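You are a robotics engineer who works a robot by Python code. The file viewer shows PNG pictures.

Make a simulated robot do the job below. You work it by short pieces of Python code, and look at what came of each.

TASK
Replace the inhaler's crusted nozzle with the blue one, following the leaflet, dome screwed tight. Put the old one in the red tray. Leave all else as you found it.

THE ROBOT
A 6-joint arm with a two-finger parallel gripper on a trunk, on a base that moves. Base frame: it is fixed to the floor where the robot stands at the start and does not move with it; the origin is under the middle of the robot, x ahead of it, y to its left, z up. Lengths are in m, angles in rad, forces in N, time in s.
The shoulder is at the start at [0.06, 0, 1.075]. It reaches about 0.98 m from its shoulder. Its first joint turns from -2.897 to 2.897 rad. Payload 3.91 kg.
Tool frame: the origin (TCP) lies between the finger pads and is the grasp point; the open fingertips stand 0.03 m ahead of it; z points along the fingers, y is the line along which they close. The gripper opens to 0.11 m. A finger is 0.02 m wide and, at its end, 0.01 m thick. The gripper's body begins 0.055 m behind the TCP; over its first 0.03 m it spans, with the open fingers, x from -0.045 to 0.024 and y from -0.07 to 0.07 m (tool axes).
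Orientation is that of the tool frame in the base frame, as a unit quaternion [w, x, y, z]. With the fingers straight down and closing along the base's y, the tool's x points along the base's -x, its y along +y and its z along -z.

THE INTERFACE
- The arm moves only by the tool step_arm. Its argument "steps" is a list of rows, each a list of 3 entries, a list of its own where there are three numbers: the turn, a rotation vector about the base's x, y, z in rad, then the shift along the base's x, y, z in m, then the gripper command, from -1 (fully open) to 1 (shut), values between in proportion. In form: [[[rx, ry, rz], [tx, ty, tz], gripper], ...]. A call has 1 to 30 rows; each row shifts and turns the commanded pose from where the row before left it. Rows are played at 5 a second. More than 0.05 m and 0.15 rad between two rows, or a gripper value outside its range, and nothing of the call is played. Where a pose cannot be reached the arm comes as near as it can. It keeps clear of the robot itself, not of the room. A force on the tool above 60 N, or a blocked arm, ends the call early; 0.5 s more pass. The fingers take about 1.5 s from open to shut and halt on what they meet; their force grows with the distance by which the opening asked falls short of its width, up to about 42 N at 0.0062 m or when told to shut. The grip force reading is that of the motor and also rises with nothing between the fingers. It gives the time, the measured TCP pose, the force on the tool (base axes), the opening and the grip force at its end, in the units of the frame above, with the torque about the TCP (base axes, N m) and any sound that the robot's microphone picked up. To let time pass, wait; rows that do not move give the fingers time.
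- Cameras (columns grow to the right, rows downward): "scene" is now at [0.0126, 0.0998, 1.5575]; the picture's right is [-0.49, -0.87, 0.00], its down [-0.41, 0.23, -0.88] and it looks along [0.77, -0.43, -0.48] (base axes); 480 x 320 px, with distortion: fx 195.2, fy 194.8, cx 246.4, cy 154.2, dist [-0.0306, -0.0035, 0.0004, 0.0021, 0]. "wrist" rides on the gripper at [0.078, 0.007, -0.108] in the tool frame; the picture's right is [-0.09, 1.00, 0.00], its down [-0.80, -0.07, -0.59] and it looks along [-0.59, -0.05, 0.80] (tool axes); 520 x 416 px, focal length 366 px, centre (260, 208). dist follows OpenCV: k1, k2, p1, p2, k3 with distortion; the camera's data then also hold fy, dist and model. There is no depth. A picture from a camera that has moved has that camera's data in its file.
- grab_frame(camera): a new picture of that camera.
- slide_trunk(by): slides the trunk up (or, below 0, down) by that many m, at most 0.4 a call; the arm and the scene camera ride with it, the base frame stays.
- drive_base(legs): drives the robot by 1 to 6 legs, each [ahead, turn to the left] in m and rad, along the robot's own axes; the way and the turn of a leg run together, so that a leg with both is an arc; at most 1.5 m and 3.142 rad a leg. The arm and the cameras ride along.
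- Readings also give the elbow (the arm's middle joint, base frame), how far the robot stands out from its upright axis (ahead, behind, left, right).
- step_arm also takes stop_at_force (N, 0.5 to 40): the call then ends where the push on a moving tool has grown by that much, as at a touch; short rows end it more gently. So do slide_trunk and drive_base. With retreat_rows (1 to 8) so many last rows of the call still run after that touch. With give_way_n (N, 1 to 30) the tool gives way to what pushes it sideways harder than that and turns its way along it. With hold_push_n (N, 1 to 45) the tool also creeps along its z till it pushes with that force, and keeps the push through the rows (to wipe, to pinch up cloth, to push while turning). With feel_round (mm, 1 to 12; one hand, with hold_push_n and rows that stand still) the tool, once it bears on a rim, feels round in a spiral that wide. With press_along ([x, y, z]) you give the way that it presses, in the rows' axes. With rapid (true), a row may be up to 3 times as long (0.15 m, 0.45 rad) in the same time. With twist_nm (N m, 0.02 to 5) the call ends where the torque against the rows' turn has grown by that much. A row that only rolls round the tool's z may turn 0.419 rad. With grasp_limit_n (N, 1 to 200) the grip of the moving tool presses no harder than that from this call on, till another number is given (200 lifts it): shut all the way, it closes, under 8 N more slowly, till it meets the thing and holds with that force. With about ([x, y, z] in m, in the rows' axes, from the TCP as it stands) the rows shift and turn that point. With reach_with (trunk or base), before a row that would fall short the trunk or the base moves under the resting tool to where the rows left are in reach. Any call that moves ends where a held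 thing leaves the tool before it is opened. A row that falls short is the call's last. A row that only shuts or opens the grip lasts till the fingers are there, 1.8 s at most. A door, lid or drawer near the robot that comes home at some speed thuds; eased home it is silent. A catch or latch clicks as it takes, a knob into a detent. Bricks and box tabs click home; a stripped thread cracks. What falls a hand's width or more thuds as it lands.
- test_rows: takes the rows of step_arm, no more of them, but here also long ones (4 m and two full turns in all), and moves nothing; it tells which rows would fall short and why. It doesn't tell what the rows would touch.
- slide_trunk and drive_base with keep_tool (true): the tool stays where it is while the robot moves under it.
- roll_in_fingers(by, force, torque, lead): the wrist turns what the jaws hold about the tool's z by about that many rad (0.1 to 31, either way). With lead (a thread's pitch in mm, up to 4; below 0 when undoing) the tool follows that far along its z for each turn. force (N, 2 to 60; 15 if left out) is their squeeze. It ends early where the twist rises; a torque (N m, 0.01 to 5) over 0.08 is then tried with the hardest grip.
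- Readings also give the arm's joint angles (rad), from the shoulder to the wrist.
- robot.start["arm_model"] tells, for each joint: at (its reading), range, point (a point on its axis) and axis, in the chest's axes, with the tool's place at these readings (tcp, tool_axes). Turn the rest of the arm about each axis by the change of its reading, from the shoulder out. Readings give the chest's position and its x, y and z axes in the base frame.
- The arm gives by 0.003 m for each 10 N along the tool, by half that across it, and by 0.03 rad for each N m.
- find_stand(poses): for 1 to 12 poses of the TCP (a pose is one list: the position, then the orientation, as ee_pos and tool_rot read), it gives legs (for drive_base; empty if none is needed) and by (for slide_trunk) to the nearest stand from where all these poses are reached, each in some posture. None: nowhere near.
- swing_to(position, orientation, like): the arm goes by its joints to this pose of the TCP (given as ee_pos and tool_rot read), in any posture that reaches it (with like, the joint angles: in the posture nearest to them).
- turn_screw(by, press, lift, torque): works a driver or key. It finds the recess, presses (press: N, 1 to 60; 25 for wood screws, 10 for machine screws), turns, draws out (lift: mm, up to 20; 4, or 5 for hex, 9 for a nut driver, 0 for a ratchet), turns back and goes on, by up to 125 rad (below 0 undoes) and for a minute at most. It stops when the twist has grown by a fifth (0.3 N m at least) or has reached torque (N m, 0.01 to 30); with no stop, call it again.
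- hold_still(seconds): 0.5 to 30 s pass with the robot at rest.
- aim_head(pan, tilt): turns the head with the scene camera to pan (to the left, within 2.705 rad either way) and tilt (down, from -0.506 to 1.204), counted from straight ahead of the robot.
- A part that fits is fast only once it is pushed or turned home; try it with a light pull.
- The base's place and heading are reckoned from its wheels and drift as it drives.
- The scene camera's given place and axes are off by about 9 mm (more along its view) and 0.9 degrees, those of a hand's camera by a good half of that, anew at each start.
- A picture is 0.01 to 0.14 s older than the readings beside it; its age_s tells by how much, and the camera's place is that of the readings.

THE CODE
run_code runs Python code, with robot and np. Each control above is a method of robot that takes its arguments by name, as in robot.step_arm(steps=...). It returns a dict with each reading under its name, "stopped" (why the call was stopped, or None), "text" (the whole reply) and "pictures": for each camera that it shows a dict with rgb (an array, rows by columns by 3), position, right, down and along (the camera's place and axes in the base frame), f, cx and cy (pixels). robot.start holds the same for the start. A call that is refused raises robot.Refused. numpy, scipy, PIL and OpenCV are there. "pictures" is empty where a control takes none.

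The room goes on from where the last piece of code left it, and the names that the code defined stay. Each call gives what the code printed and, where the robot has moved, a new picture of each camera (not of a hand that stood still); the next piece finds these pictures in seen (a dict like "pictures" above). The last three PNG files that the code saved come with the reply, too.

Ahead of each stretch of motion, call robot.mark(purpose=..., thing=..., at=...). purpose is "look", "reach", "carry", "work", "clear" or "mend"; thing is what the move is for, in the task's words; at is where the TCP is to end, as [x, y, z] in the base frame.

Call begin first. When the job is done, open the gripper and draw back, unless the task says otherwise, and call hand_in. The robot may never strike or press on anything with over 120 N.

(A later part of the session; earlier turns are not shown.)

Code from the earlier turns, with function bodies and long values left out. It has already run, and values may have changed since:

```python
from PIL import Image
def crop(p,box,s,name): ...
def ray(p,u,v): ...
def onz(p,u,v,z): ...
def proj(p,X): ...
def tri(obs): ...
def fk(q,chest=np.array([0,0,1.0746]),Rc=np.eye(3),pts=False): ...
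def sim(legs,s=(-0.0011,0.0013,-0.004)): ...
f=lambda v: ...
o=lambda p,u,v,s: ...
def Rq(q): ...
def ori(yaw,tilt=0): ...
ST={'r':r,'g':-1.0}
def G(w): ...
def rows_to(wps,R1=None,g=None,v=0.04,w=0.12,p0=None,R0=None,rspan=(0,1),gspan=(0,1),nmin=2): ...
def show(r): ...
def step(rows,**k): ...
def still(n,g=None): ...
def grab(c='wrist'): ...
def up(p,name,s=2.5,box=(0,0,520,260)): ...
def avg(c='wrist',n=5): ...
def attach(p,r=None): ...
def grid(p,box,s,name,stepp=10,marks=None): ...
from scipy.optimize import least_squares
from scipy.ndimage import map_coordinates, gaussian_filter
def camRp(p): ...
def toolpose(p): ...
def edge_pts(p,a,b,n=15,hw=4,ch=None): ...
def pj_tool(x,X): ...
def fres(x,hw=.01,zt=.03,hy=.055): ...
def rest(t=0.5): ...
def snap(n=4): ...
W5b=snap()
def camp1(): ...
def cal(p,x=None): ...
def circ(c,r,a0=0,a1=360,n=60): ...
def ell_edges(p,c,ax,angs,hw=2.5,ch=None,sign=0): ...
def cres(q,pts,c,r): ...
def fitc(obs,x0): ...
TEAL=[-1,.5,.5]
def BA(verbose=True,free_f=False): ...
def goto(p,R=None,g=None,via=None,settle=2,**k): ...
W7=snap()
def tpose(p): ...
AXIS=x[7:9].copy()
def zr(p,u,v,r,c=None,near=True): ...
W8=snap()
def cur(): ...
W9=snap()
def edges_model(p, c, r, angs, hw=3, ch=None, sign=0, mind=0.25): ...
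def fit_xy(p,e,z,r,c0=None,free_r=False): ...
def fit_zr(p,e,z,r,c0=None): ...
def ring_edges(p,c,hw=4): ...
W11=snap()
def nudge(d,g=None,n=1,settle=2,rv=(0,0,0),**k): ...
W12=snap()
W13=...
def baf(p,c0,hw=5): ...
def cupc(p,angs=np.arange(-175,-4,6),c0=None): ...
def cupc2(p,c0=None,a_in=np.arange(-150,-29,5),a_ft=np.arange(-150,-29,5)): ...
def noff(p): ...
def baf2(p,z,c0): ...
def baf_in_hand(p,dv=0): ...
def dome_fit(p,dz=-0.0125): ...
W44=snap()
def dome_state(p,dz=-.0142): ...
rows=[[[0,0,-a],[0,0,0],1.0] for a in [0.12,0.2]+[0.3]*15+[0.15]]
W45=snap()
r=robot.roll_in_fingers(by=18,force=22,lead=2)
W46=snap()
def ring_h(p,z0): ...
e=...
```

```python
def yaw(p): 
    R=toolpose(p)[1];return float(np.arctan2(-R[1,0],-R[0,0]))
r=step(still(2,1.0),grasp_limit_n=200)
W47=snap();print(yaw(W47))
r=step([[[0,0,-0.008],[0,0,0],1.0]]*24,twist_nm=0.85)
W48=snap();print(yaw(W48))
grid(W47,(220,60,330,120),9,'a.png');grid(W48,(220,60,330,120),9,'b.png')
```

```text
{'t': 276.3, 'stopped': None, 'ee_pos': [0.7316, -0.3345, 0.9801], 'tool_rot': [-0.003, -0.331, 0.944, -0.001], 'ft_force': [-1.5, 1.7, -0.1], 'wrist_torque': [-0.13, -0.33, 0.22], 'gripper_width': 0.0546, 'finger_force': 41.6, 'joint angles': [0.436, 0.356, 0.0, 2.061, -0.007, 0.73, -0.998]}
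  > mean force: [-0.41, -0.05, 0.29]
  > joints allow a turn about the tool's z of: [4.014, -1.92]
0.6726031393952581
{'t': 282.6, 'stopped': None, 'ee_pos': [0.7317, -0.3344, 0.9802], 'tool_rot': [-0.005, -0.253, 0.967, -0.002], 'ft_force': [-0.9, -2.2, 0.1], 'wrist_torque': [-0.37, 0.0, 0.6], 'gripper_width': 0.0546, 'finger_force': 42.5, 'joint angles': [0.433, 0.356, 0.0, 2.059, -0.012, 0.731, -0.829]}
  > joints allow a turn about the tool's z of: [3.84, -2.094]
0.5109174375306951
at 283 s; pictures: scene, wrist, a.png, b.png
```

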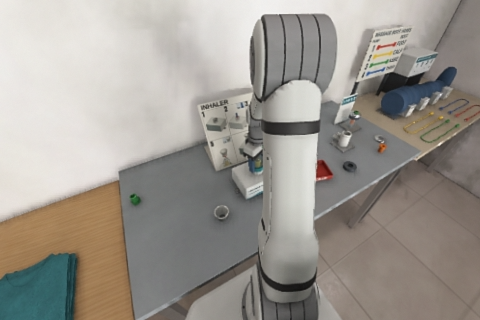

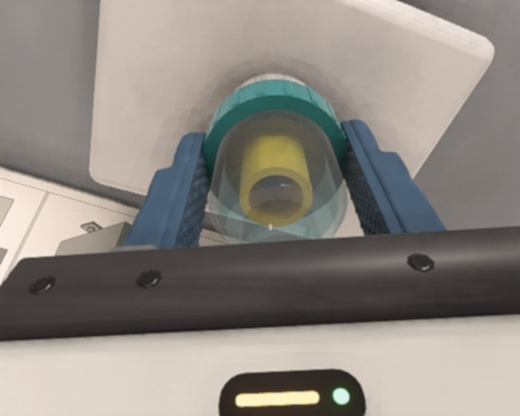

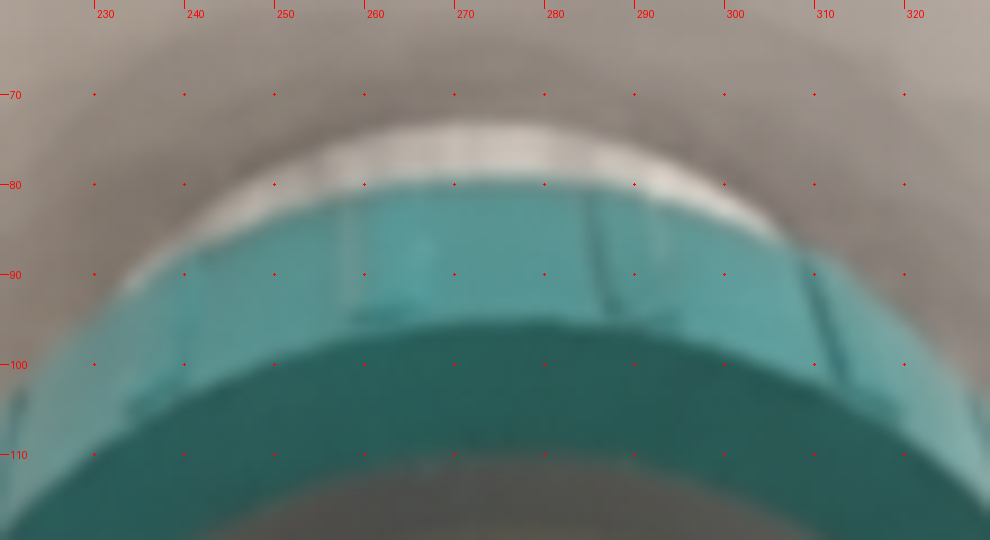

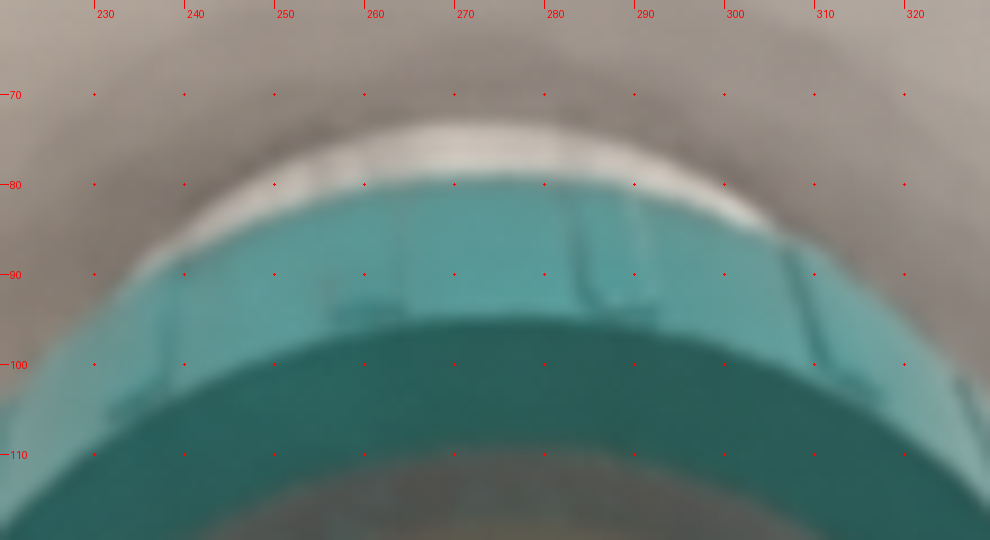

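```python
r=rest()
r=step([[[0,0,-0.015],[0,0,0],1.0]]*4+still(2),twist_nm=0.4)
W49=snap();print(yaw(W49));grid(W49,(220,60,330,120),9,'a.png')
```

```text
{'t': 283.1, 'stopped': None, 'ee_pos': [0.7317, -0.3344, 0.9801], 'tool_rot': [-0.005, -0.25, 0.968, -0.002], 'ft_force': [0.1, -0.5, 0.9], 'wrist_torque': [1.12, 0.3, 1.04], 'gripper_width': 0.0546, 'finger_force': 42.0, 'joint angles': [0.433, 0.356, 0.0, 2.059, -0.012, 0.731, -0.822]}
  > mean force: [-0.53, -0.1, 0.3]
{'t': 284.5, 'stopped': 'stopped in row 4: the torque grew by the amount asked; the commanded pose is now the measured one', 'ee_pos': [0.7319, -0.3343, 0.9801], 'tool_rot': [-0.004, -0.239, 0.971, -0.001], 'ft_force': [-0.4, 0.4, 0.2], 'wrist_torque': [0.2, 0.01, 0.4], 'gripper_width': 0.0546, 'finger_force': 42.4, 'joint angles': [0.435, 0.358, 0.0, 2.059, -0.009, 0.731, -0.803]}
  > joints allow a turn about the tool's z of: [3.665, -2.094]
  > stopped in row 4: the torque grew by the amount asked; the commanded pose is now the measured one
0.48099091026417445
at 284 s; pictures: scene, wrist, a.png
```

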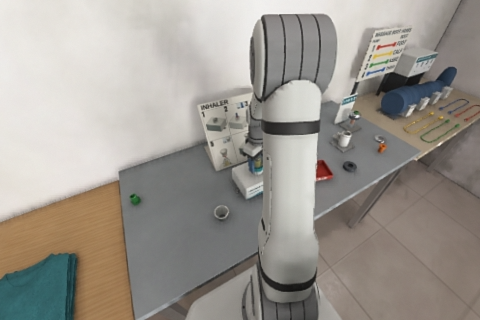

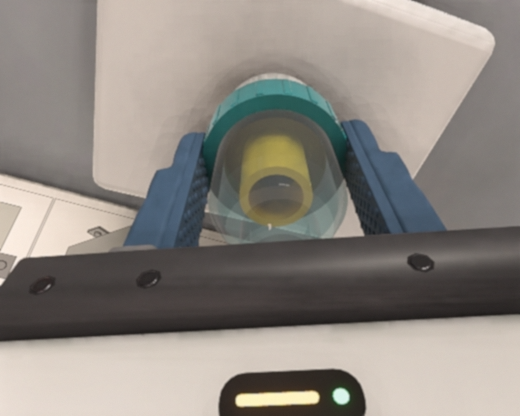

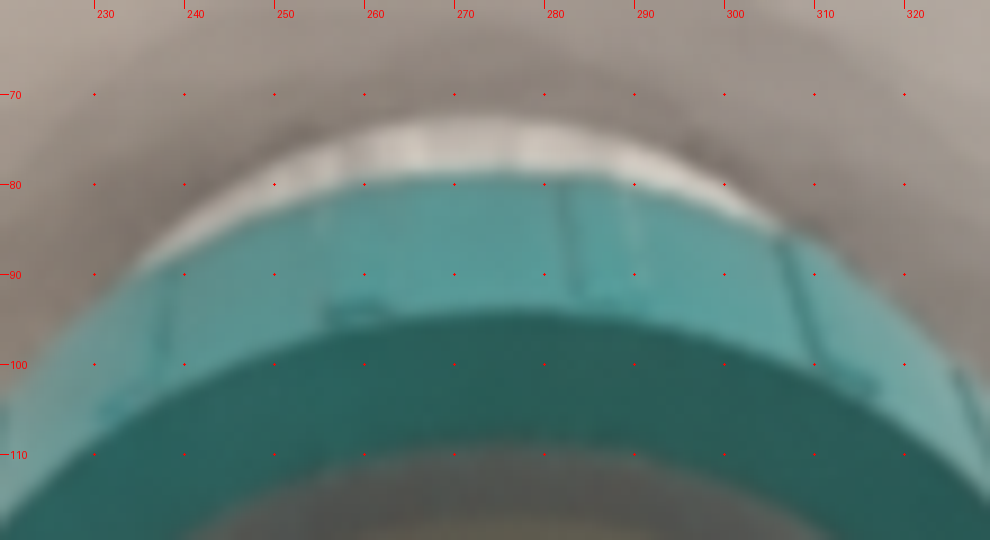

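```python
robot.mark(purpose="clear",thing="dome",at=[0.7327,-0.3352,1.06])
r=step(still(1,G(0.072)))
W50=snap();print(yaw(W50),ring_h(W50,.9655)[:2]);grid(W50,(220,60,330,120),9,'a.png')
```

```text
{'t': 285.2, 'stopped': None, 'ee_pos': [0.732, -0.3343, 0.9798], 'tool_rot': [-0.004, -0.239, 0.971, 0.0], 'ft_force': [0.4, 0.0, -0.2], 'wrist_torque': [0.0, 0.01, -0.04], 'gripper_width': 0.0713, 'finger_force': 0.0, 'joint angles': [0.435, 0.358, 0.0, 2.058, -0.009, 0.731, -0.803]}
  > mean force: [-0.04, -0.13, 0.21]
  > joints allow a turn about the tool's z of: [3.665, -2.094]
Traceback (most recent call last):
  File "code59", line 4, in <module>
    W50=snap();print(yaw(W50),ring_h(W50,.9655)[:2]);grid(W50,(220,60,330,120),9,'a.png')
                              ~~~~~~^^^^^^^^^^^
  File "code56", line 10, in ring_h
    s=least_squares(lambda x:np.r_[cres(q,e1,x,.0277),cres(q,e1b,x,.0279)*.5,cres(q,e2,np.r_[x[:2],.9237],.0238),cres(q,e3,x-[0,0,.0205],.0277)],x,loss='cauchy',f_scale=.4,x_scale=.001);x=s.x
  File "code56", line 10, in <lambda>
    s=least_squares(lambda x:np.r_[cres(q,e1,x,.0277),cres(q,e1b,x,.0279)*.5,cres(q,e2,np.r_[x[:2],.9237],.0238),cres(q,e3,x-[0,0,.0205],.0277)],x,loss='cauchy',f_scale=.4,x_scale=.001);x=s.x
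                                                                                                                 ~~~~^^^^^^^^^^^^^^^^^^^^^^^^^^
  File "code16", line 29, in cres
    R,t=camRp(q);d=np.c_[(pts-[260,208])/F,np.ones(len(pts))]@R.T
                          ~~~^~~~~~~~~~
ValueError: operands could not be broadcast together with shapes (0,) (2,)
at 285 s; pictures: scene, wrist
```

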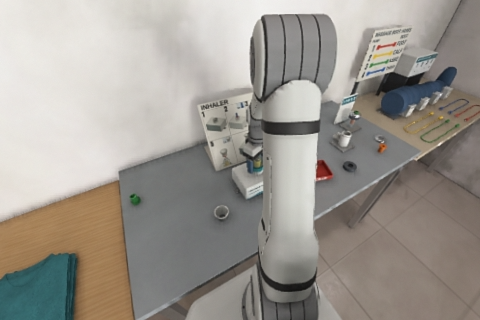

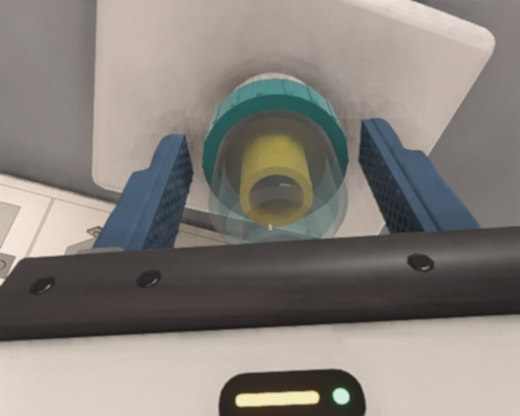

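```python
_em=edges_model
def edges_model(*a,**k): return np.asarray(_em(*a,**k)).reshape(-1,2)
print(yaw(W50),ring_h(W50,.9655)[:2]);grid(W50,(220,60,330,120),9,'a.png')
# rib phase in the base frame: unwrap the ring's side wall
def unwrap(p,z0=.9632):
    x_,_,_,_=ring_h(p,.9655);y=yaw(p);a=np.radians(np.arange(-60,60,.5))+y+np.pi
    im=p['rgb'].astype(float).mean(2);rows=[]
    for z in np.arange(x_[2]+.003,x_[2]-.024,-.0005):
        uv=proj(cal(p),np.c_[x_[0]+.028*np.cos(a),x_[1]+.028*np.sin(a),0*a+z]);rows.append(map_coordinates(im,[uv[:,1],uv[:,0]],order=3))
    return np.degrees(a),np.array(rows)
can=np.zeros((3*60,360));
for i,p in enumerate((W46,W49,W50)):
    a,m=unwrap(p);j=int(round((a[0]-125)*2));m=(m-m[8:40].mean())*4+128;can[i*60:i*60+len(m),j:j+m.shape[1]]=m
Image.fromarray(np.clip(can,0,255).astype(np.uint8)).resize((1440,720),Image.BICUBIC).save('b.png')
```

```text
0.48160073242234014 (array([ 0.7328, -0.3353,  0.963 ]), np.float64(0.08965352638170694))
at 285 s; pictures: a.png, b.png
```

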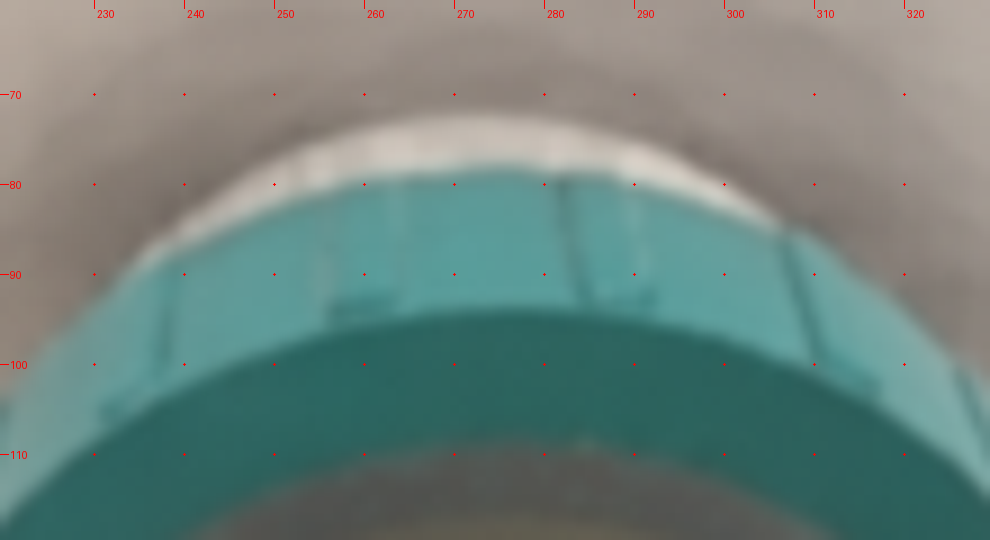

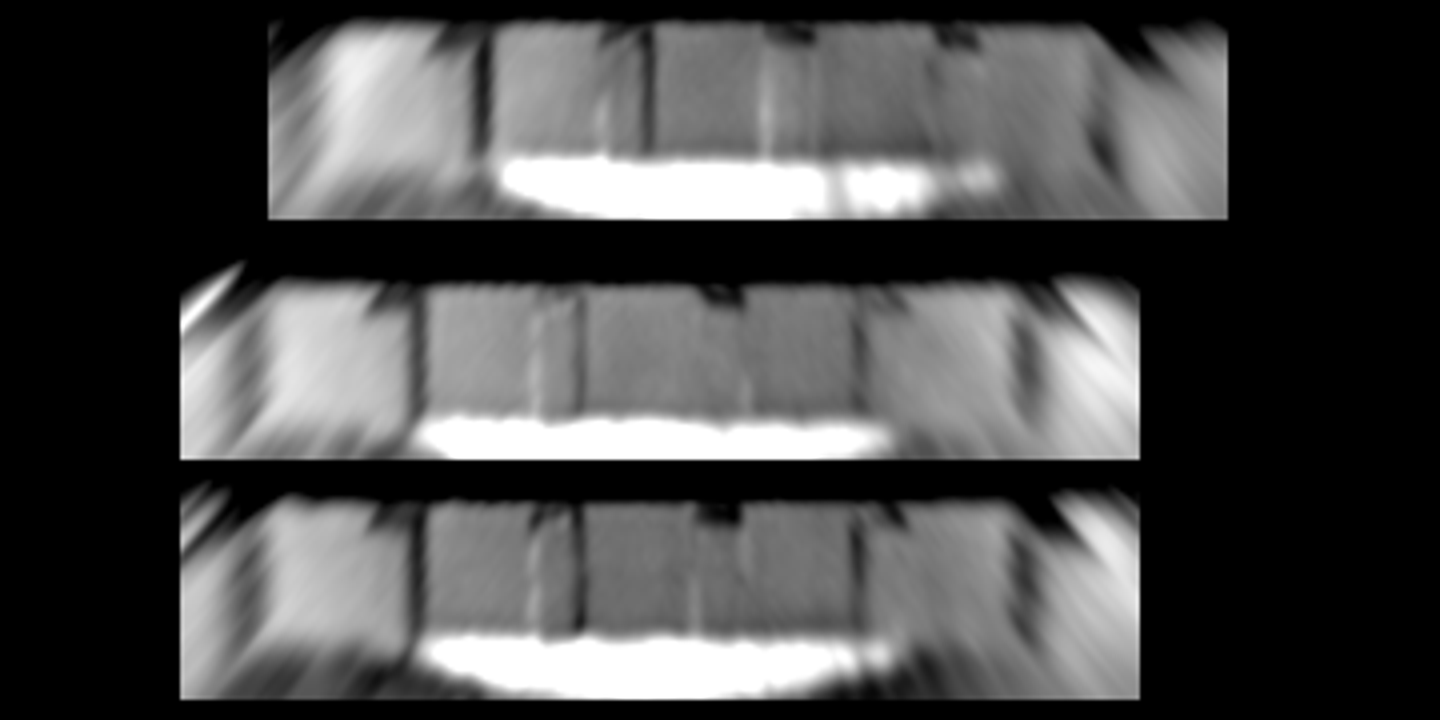

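```python
robot.mark(purpose="reach",thing="mouthpiece",at=[0.63,-0.151,0.888])
pc=cur()[0]
r=goto([0.6302,-0.151,0.8885],ori(0.3),G(0.072),via=[pc+[0,0,.045],pc+[-.003,.005,.082],[0.69,-0.26,1.07],[0.635,-0.16,0.99],[0.6302,-0.151,0.935]],rspan=(.2,.8),v=0.04)
W51=snap();t=tpose(W51)[0]
def mp_fit(p,dz=0.0):
    t=tpose(p)[0];q=cal(p);x=np.r_[t[:2],t[2]+dz]
    for hw in(5,3,2):
        e=edges_model(p,x,.0258,np.r_[np.arange(-140,-39,5),np.arange(40,141,5)] if p['w']<.06 else np.arange(-180,180,6),hw,None,-1)
        s=least_squares(lambda x:np.r_[cres(q,e,x,.0258),(x[2]-t[2]-dz)/.001],x,loss='cauchy',f_scale=.5,x_scale=.001);x=s.x
    return x,np.median(np.abs(s.fun)),e
for p in(W8,W9,W51):
    xm,sd,e=mp_fit(p);print(tpose(p)[0],xm-tpose(p)[0],sd)
grid(W51,(180,70,380,250),5,'a.png',marks=[e])
```

```text
{'t': 288.9, 'stopped': None, 'ee_pos': [0.6305, -0.1525, 0.8909], 'tool_rot': [-0.003, -0.147, 0.989, 0.0], 'ft_force': [-0.4, 0.5, 0.3], 'wrist_torque': [0.0, 0.0, -0.01], 'gripper_width': 0.0713, 'finger_force': 0.1, 'joint angles': [-0.012, 0.358, 0.0, 2.471, -0.003, 0.319, -0.171]}
  > mean force: [0.35, -0.19, -0.41]
  > joints allow a turn about the tool's z of: [3.142, -2.793]
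[ 0.7333 -0.3349  1.0834] [0.0007 0.0006 0.    ] 0.4725379128340722
[ 0.6297 -0.1512  0.8877] [-0.0004  0.0005  0.    ] 0.06373790277216371
[ 0.6307 -0.1527  0.8893] [0.0001 0.0005 0.0002] 0.5378619940095128
at 289 s; pictures: scene, wrist, a.png
```

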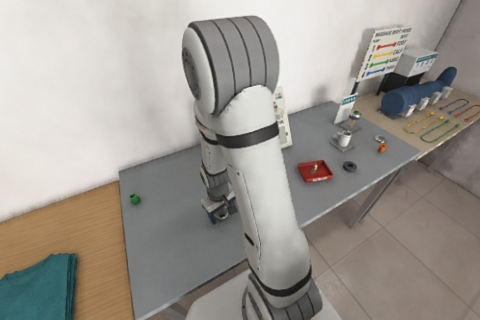

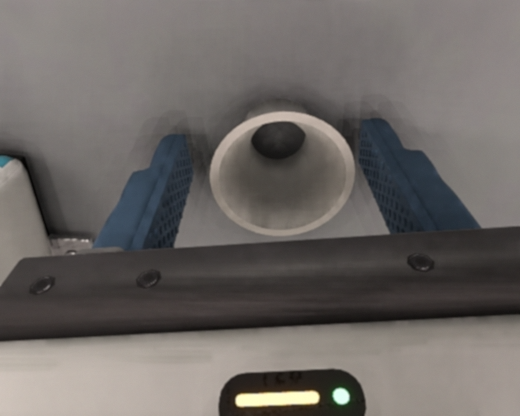

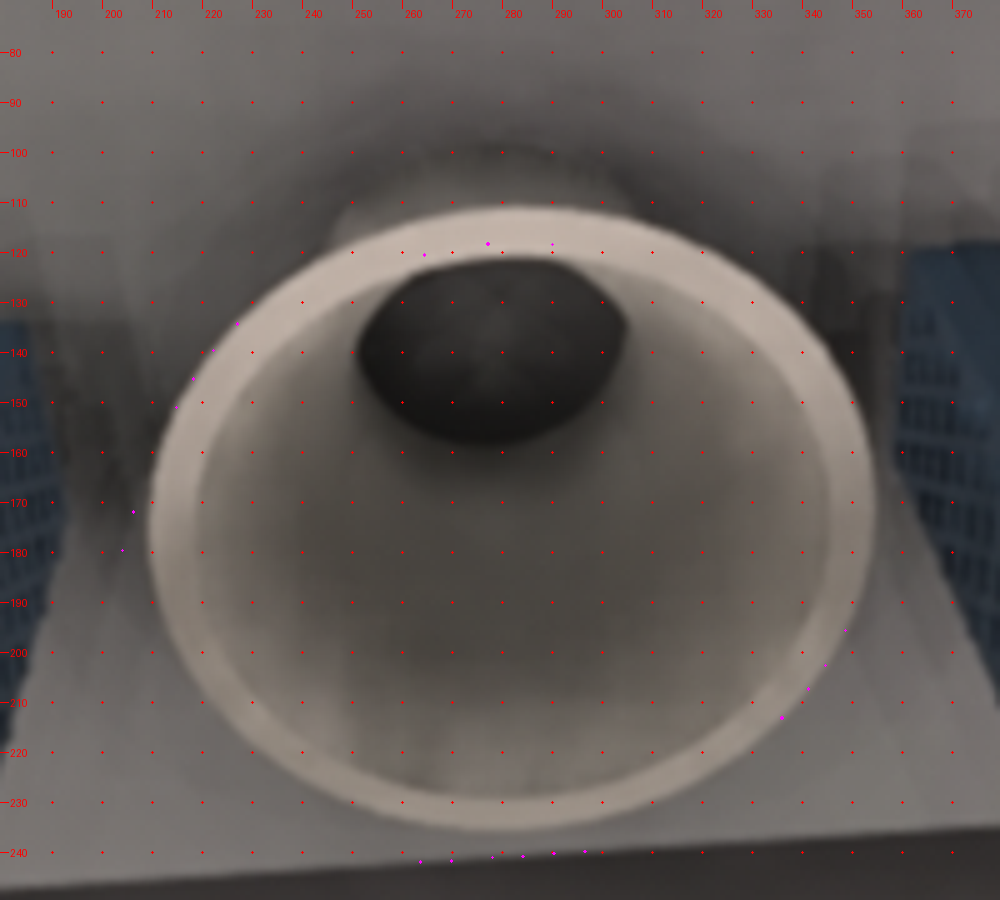

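```python
e=ell_edges(W51,(282,173),(72.7,62.3),np.arange(0,360,6),sign=-1,hw=4)
t=tpose(W51)[0];q=cal(W51)
s=least_squares(lambda x:cres(q,e,x,.0258),t,loss='soft_l1',f_scale=.4,x_scale=.001);print(s.x-t,np.std(s.fun))
d=onz(q,*proj(q,[s.x])[0],.8885)-t;print(d)
r=step([[[0,0,0],[float(d[0]),float(d[1]),-.001],G(0.064)]]+still(1,G(0.062))+still(2,1.0),grasp_limit_n=30)
W52=snap();xm,sd,e=mp_fit(W52);print(tpose(W52)[0],xm-tpose(W52)[0],sd);grid(W52,(180,70,380,250),5,'a.png',marks=[e])
```

```text
[-0.0019  0.0017 -0.0016] 0.1056575786960618
[-0.0024  0.0016 -0.0008]
{'t': 290.8, 'stopped': None, 'ee_pos': [0.628, -0.1506, 0.8894], 'tool_rot': [-0.003, -0.146, 0.989, 0.0], 'ft_force': [-0.3, -0.4, 0.4], 'wrist_torque': [0.01, -0.03, -0.03], 'gripper_width': 0.05, 'finger_force': 25.0, 'joint angles': [-0.017, 0.358, 0.0, 2.478, -0.003, 0.311, -0.166]}
  > mean force: [-0.31, -0.15, 0.47]
  > joints allow a turn about the tool's z of: [3.142, -2.793]
[ 0.6282 -0.1519  0.8894] [ 0.0011  0.0004 -0.001 ] 0.15604469239615104
at 291 s; pictures: scene, wrist, a.png
```

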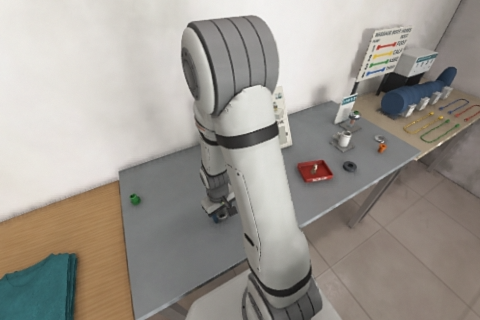

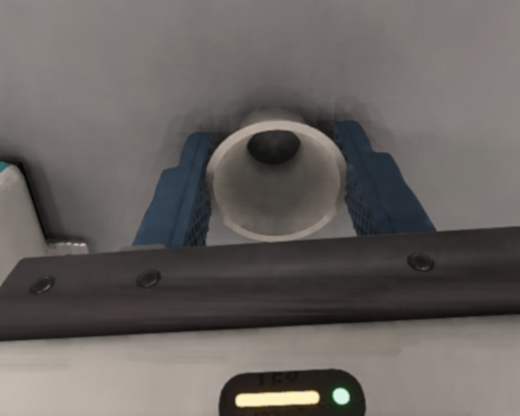

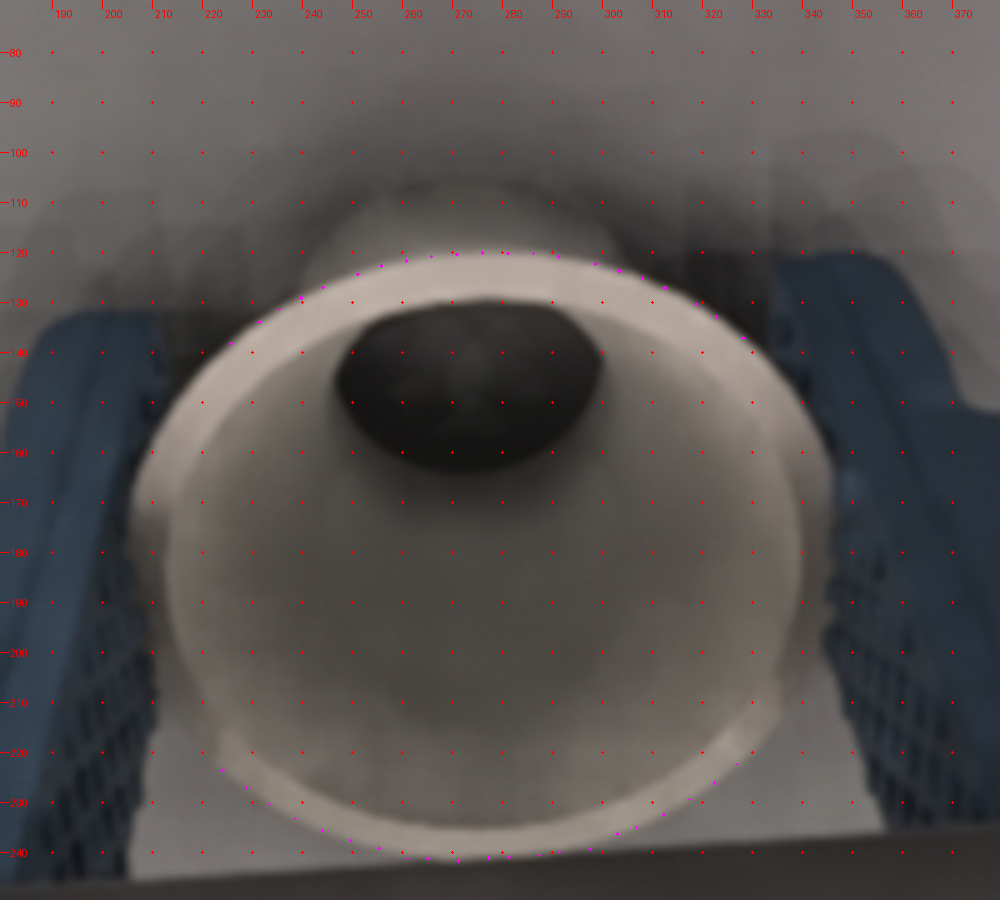

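```python
robot.mark(purpose="carry",thing="mouthpiece",at=[0.7317,-0.3355,1.045])
pc=cur()[0]
r=goto([0.7316,-0.3352,1.064],ori(0.3),via=[pc+[0,0,.04],pc+[0.012,-0.02,.14],[0.70,-0.28,1.095],[0.729,-0.331,1.085]],v=.04)
W53=snap();t=tpose(W53)[0];grid(W53,(190,20,370,250),5,'a.png');grid(W8,(190,20,370,250),5,'b.png')
e=ring_edges(W53,[*AXIS,.9654],5);c,sd=fit_xy(W53,e,.9654,.0279);print(t,c,sd)
```

```text
{'t': 294.2, 'stopped': None, 'ee_pos': [0.7303, -0.3319, 1.0646], 'tool_rot': [0.002, -0.15, 0.989, 0.001], 'ft_force': [0.1, -0.1, -0.2], 'wrist_torque': [-0.01, 0.0, 0.0], 'gripper_width': 0.05, 'finger_force': 25.0, 'joint angles': [0.436, 0.215, 0.0, 1.988, 0.003, 0.935, -0.634]}
  > mean force: [0.06, -0.45, -0.44]
  > joints allow a turn about the tool's z of: [3.491, -2.269]
[ 0.7305 -0.3335  1.0644] [ 0.7333 -0.3363  0.0279] 0.33291415400129976
at 294 s; pictures: scene, wrist, a.png, b.png
```

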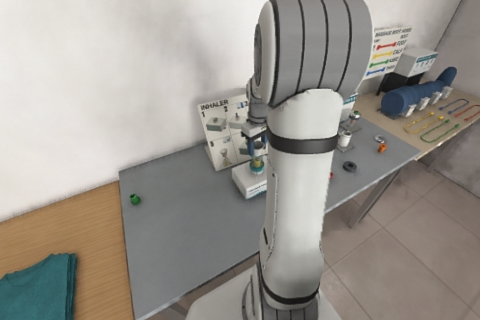

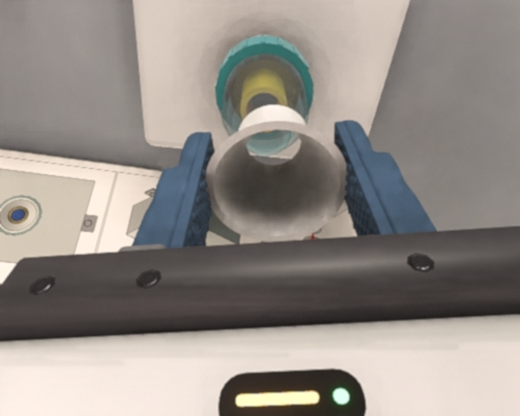

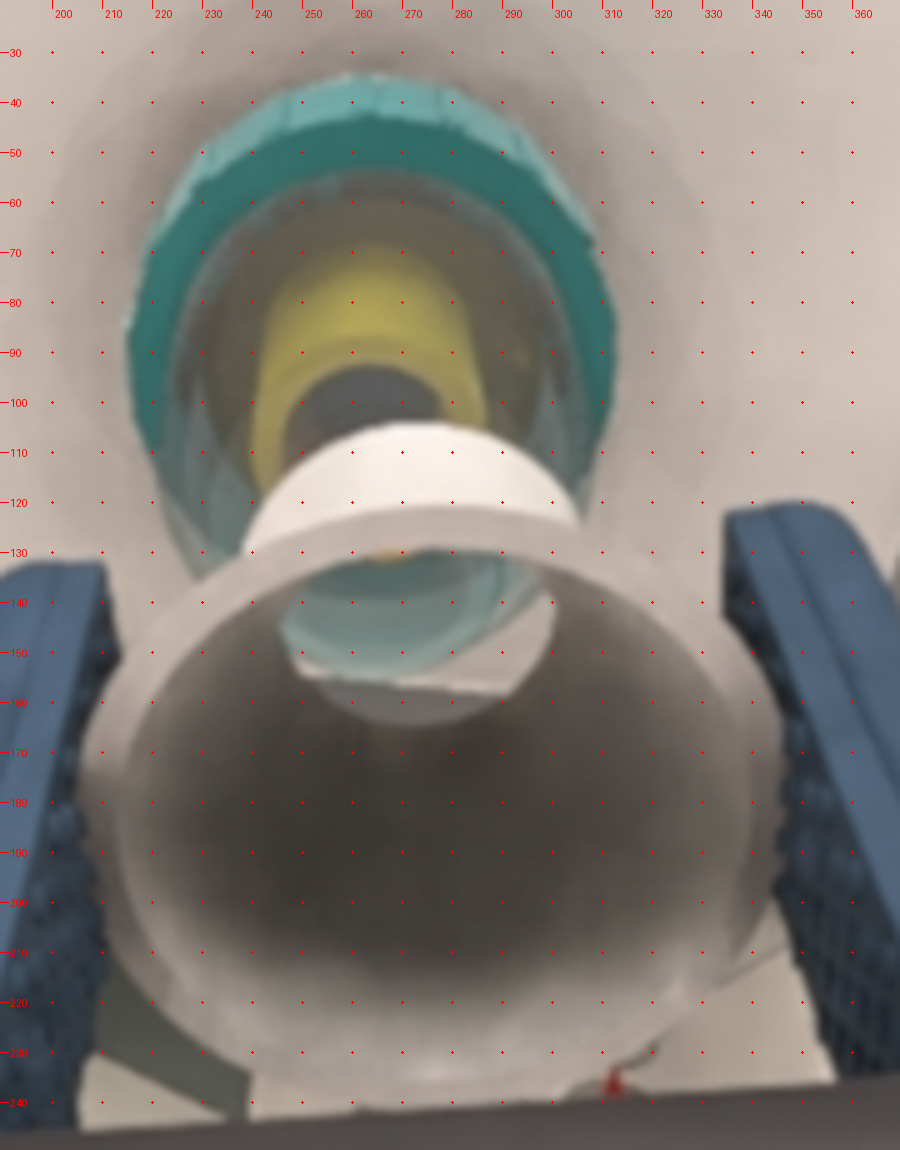

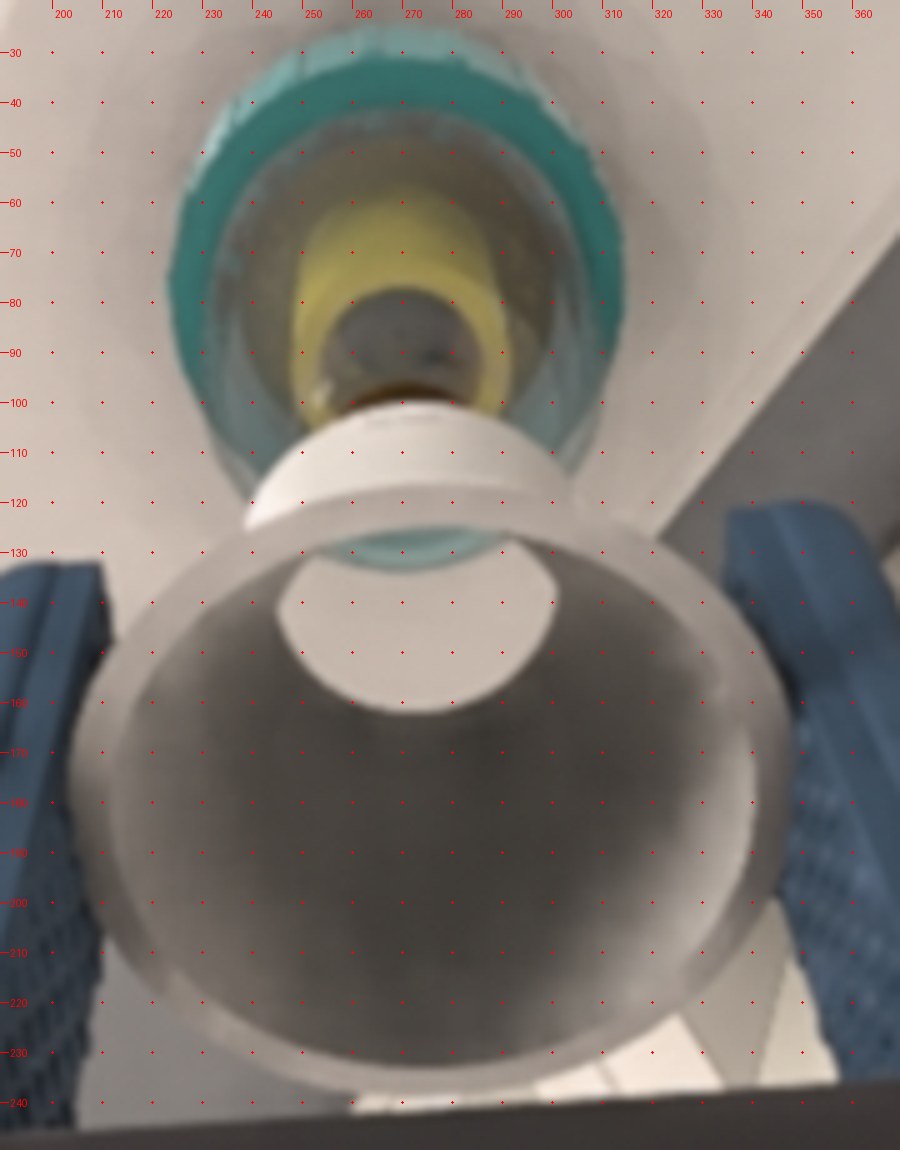

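```python
def mp_off(p,dz,c0):
    t=tpose(p)[0]
    ec=ell_edges(p,c0,(35,32),np.arange(-160,-19,6),sign=-1,hw=3.5)
    cm,sd=fit_xy(p,ec,t[2]+dz,.016,t)
    c=AXIS
    for hw in(5,3):
        e=ring_edges(p,[*c[:2],.9654],hw);c,sd2=fit_xy(p,e,.9654,.0279,c)
    print('tcp',t,'collar-tcp',cm[:2]-t[:2],round(sd,2),'ring-collar',c[:2]-cm[:2],round(sd2,2));return c[:2]-cm[:2],np.vstack([ec,e])
for p in(W7,W8): mp_off(p,-.0402,(272,132))
d,e=mp_off(W53,-.0415,(272,136))
r=nudge([d[0]*.8,d[1]*.8,-.003],n=2)
W54=snap();d,e=mp_off(W54,-.0415,(272,136));grid(W54,(190,20,370,200),5,'a.png',marks=[e])
```

```text
tcp [ 0.7333 -0.3357  1.0446] collar-tcp [-0.0005  0.0005] 0.19 ring-collar [-0.0002  0.0001] 0.47
tcp [ 0.7333 -0.3349  1.0834] collar-tcp [-0.0005  0.0005] 0.18 ring-collar [ 0.0002 -0.0003] 0.41
tcp [ 0.7305 -0.3335  1.0644] collar-tcp [0.0017 0.0005] 0.13 ring-collar [ 0.0012 -0.0032] 0.33
{'t': 295.0, 'stopped': None, 'ee_pos': [0.7315, -0.3355, 1.0604], 'tool_rot': [0.002, -0.15, 0.989, 0.001], 'ft_force': [-0.4, -0.5, -0.5], 'wrist_torque': [0.04, -0.02, 0.03], 'gripper_width': 0.05, 'finger_force': 25.4, 'joint angles': [0.442, 0.223, 0.0, 1.984, 0.003, 0.93, -0.639]}
  > mean force: [-0.13, 0.26, -0.17]
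  > joints allow a turn about the tool's z of: [3.665, -2.269]
tcp [ 0.7314 -0.3351  1.0606] collar-tcp [0.0016 0.0005] 0.08 ring-collar [-0.     -0.0002] 0.33
at 295 s; pictures: scene, wrist, a.png
```

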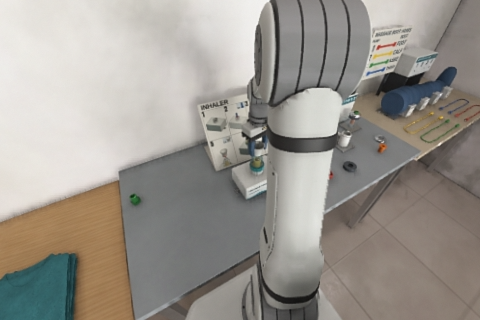

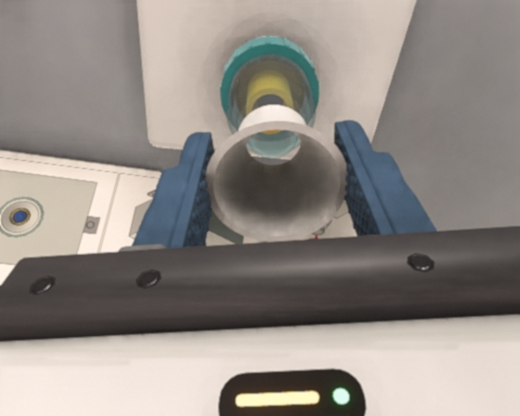

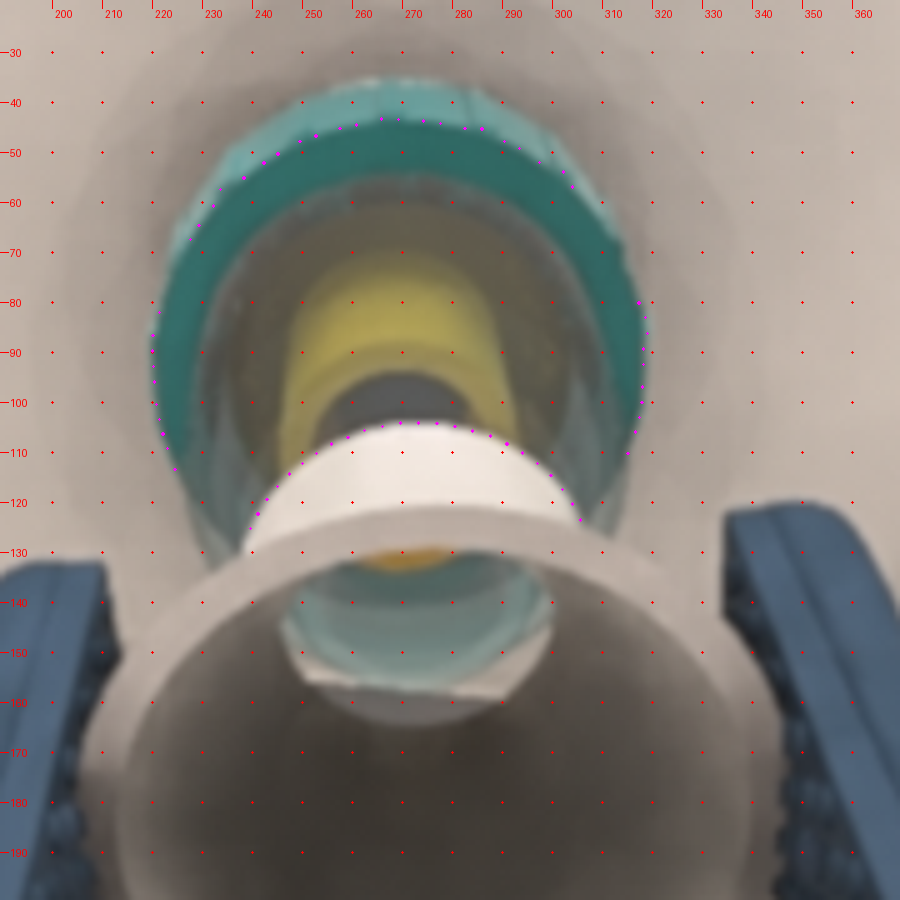

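```python
robot.mark(purpose="work",thing="mouthpiece",at=[0.7314,-0.3355,1.046])
r=step([[[0,0,0],[0,0,-.002],1.0]]*10,stop_at_force=6)
W55=snap();d,e=mp_off(W55,-.0415,(272,136));grid(W55,(190,20,370,250),5,'a.png')
```

```text
{'t': 297.6, 'stopped': "stopped in row 10: the force on the tool changed by as much as was asked; the commanded pose now lies on the row's line, as far along as the tool got", 'ee_pos': [0.7308, -0.3364, 1.045], 'tool_rot': [0.002, -0.151, 0.989, 0.0], 'ft_force': [-1.1, -3.3, -1.3], 'wrist_torque': [-0.06, 0.03, 0.02], 'gripper_width': 0.05, 'finger_force': 25.1, 'joint angles': [0.438, 0.246, 0.0, 2.002, 0.0, 0.89, -0.635]}
  > joints allow a turn about the tool's z of: [3.665, -2.269]
  > heard: snap
  > stopped in row 10: the force on the tool changed by as much as was asked; the commanded pose now lies on the row's line, as far along as the tool got
tcp [ 0.7307 -0.3348  1.0452] collar-tcp [0.0013 0.0004] 0.16 ring-collar [-0.0004 -0.0001] 0.21
at 298 s; pictures: scene, wrist, a.png
```

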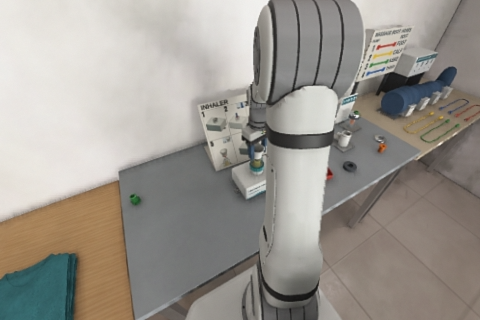

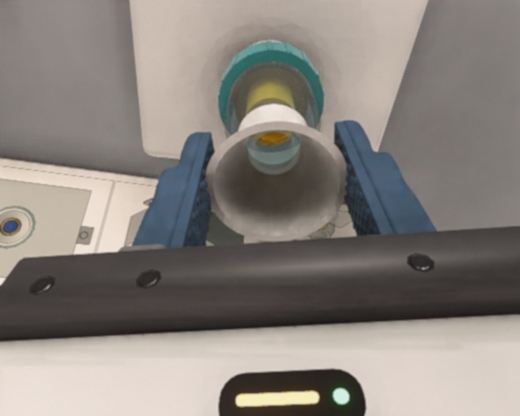

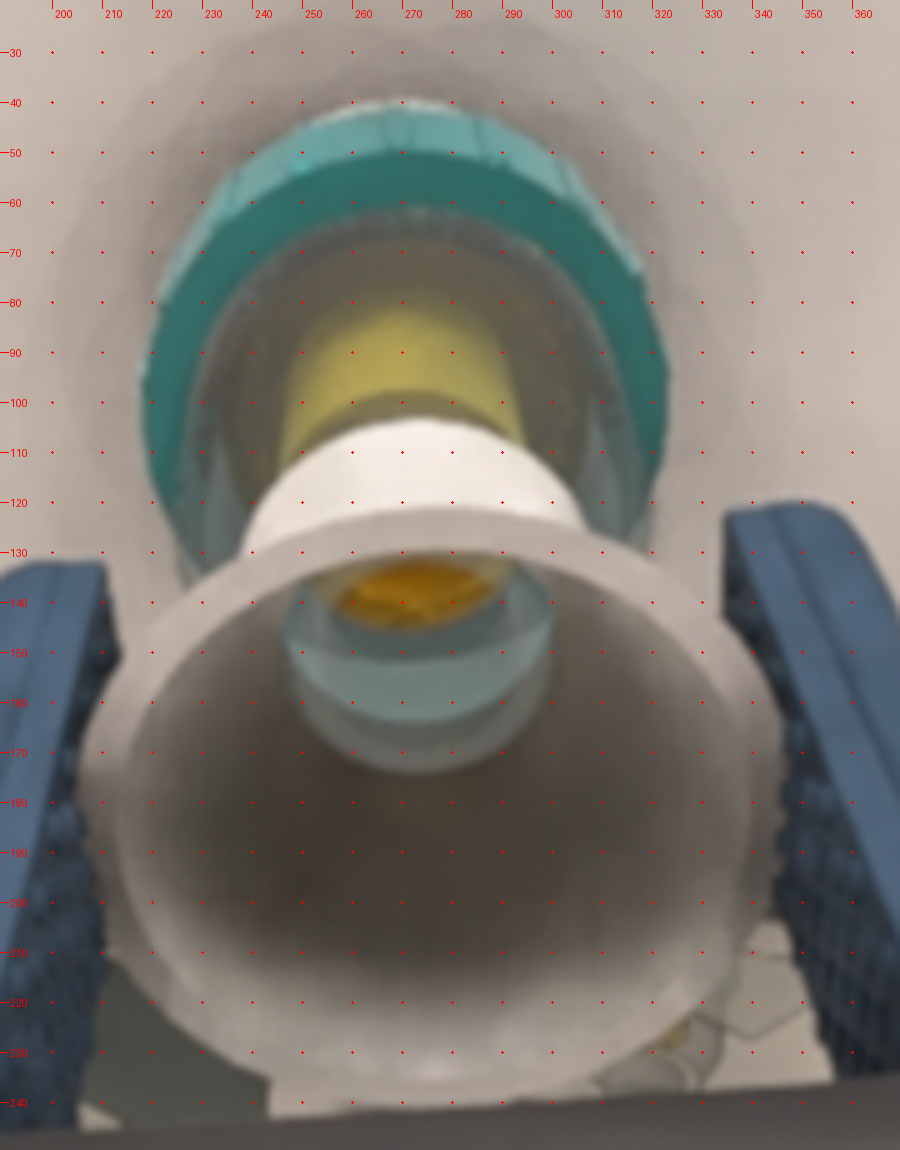

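```python
r=nudge([0,0,0.0007],settle=3)
```

```text
{'t': 298.4, 'stopped': None, 'ee_pos': [0.7307, -0.3364, 1.045], 'tool_rot': [0.002, -0.151, 0.989, 0.0], 'ft_force': [-1.9, -2.9, -1.1], 'wrist_torque': [-0.06, 0.01, 0.05], 'gripper_width': 0.05, 'finger_force': 25.4, 'joint angles': [0.44, 0.246, 0.0, 2.004, 0.002, 0.888, -0.635]}
  > mean force: [-1.03, -3.07, -1.42]
  > joints allow a turn about the tool's z of: [3.665, -2.269]
at 298 s; pictures: scene, wrist
```

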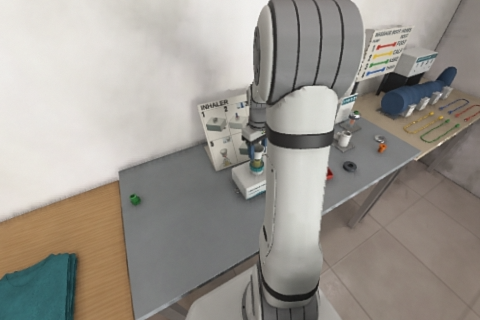

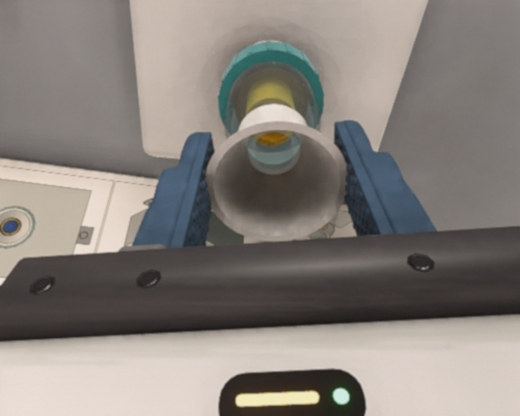

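```python
robot.mark(purpose="clear",thing="inhaler",at=[0.66,-0.43,1.19])
r=step(still(1,G(0.075)))
pc=cur()[0]
r=goto([0.66,-0.43,1.19],ori(0.1),-1.0,via=[pc+[0,0,.05],pc+[-.015,-.02,.105]],rspan=(.3,1),gspan=(0,.7))
W56=snap();up(W56,'a.png',3);S56=avg('scene')
crop(S56,(110,80,400,260),5,'b.png')
print(tri([(cal(W56),*proj(cal(W56),[[*AXIS,1.0452]])[0]),(cal(W5b),266,129.5)]))
grid(W56,(300,40,440,200),6,'c.png',marks=[proj(cal(W56),circ([*AXIS,1.0452],.0258)),proj(cal(W56),circ([*AXIS,.9654],.0279))])
```

```text
{'t': 299.2, 'stopped': None, 'ee_pos': [0.7319, -0.3334, 1.0461], 'tool_rot': [0.002, -0.151, 0.989, 0.0], 'ft_force': [0.7, -0.5, 0.8], 'wrist_torque': [0.01, 0.01, 0.04], 'gripper_width': 0.0746, 'finger_force': 0.0, 'joint angles': [0.436, 0.244, 0.0, 2.0, 0.002, 0.894, -0.634]}
  > mean force: [-0.4, -0.94, -0.62]
  > joints allow a turn about the tool's z of: [3.665, -2.269]
{'t': 301.2, 'stopped': None, 'ee_pos': [0.6581, -0.4329, 1.1904], 'tool_rot': [-0.002, -0.051, 0.999, 0.003], 'ft_force': [0.5, 0.2, -0.9], 'wrist_torque': [-0.01, 0.02, 0.03], 'gripper_width': 0.11, 'finger_force': 0.0, 'joint angles': [0.716, 0.061, 0.0, 1.82, 0.002, 1.267, -0.71]}
  > mean force: [-0.1, -0.58, 0.28]
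  > joints allow a turn about the tool's z of: [3.665, -2.269]
(array([ 0.7324, -0.3351,  1.0453]), [array([ 0.1, -0.3]), array([-0.1,  0.4])])
at 301 s; pictures: scene, wrist, a.png, b.png, c.png
```

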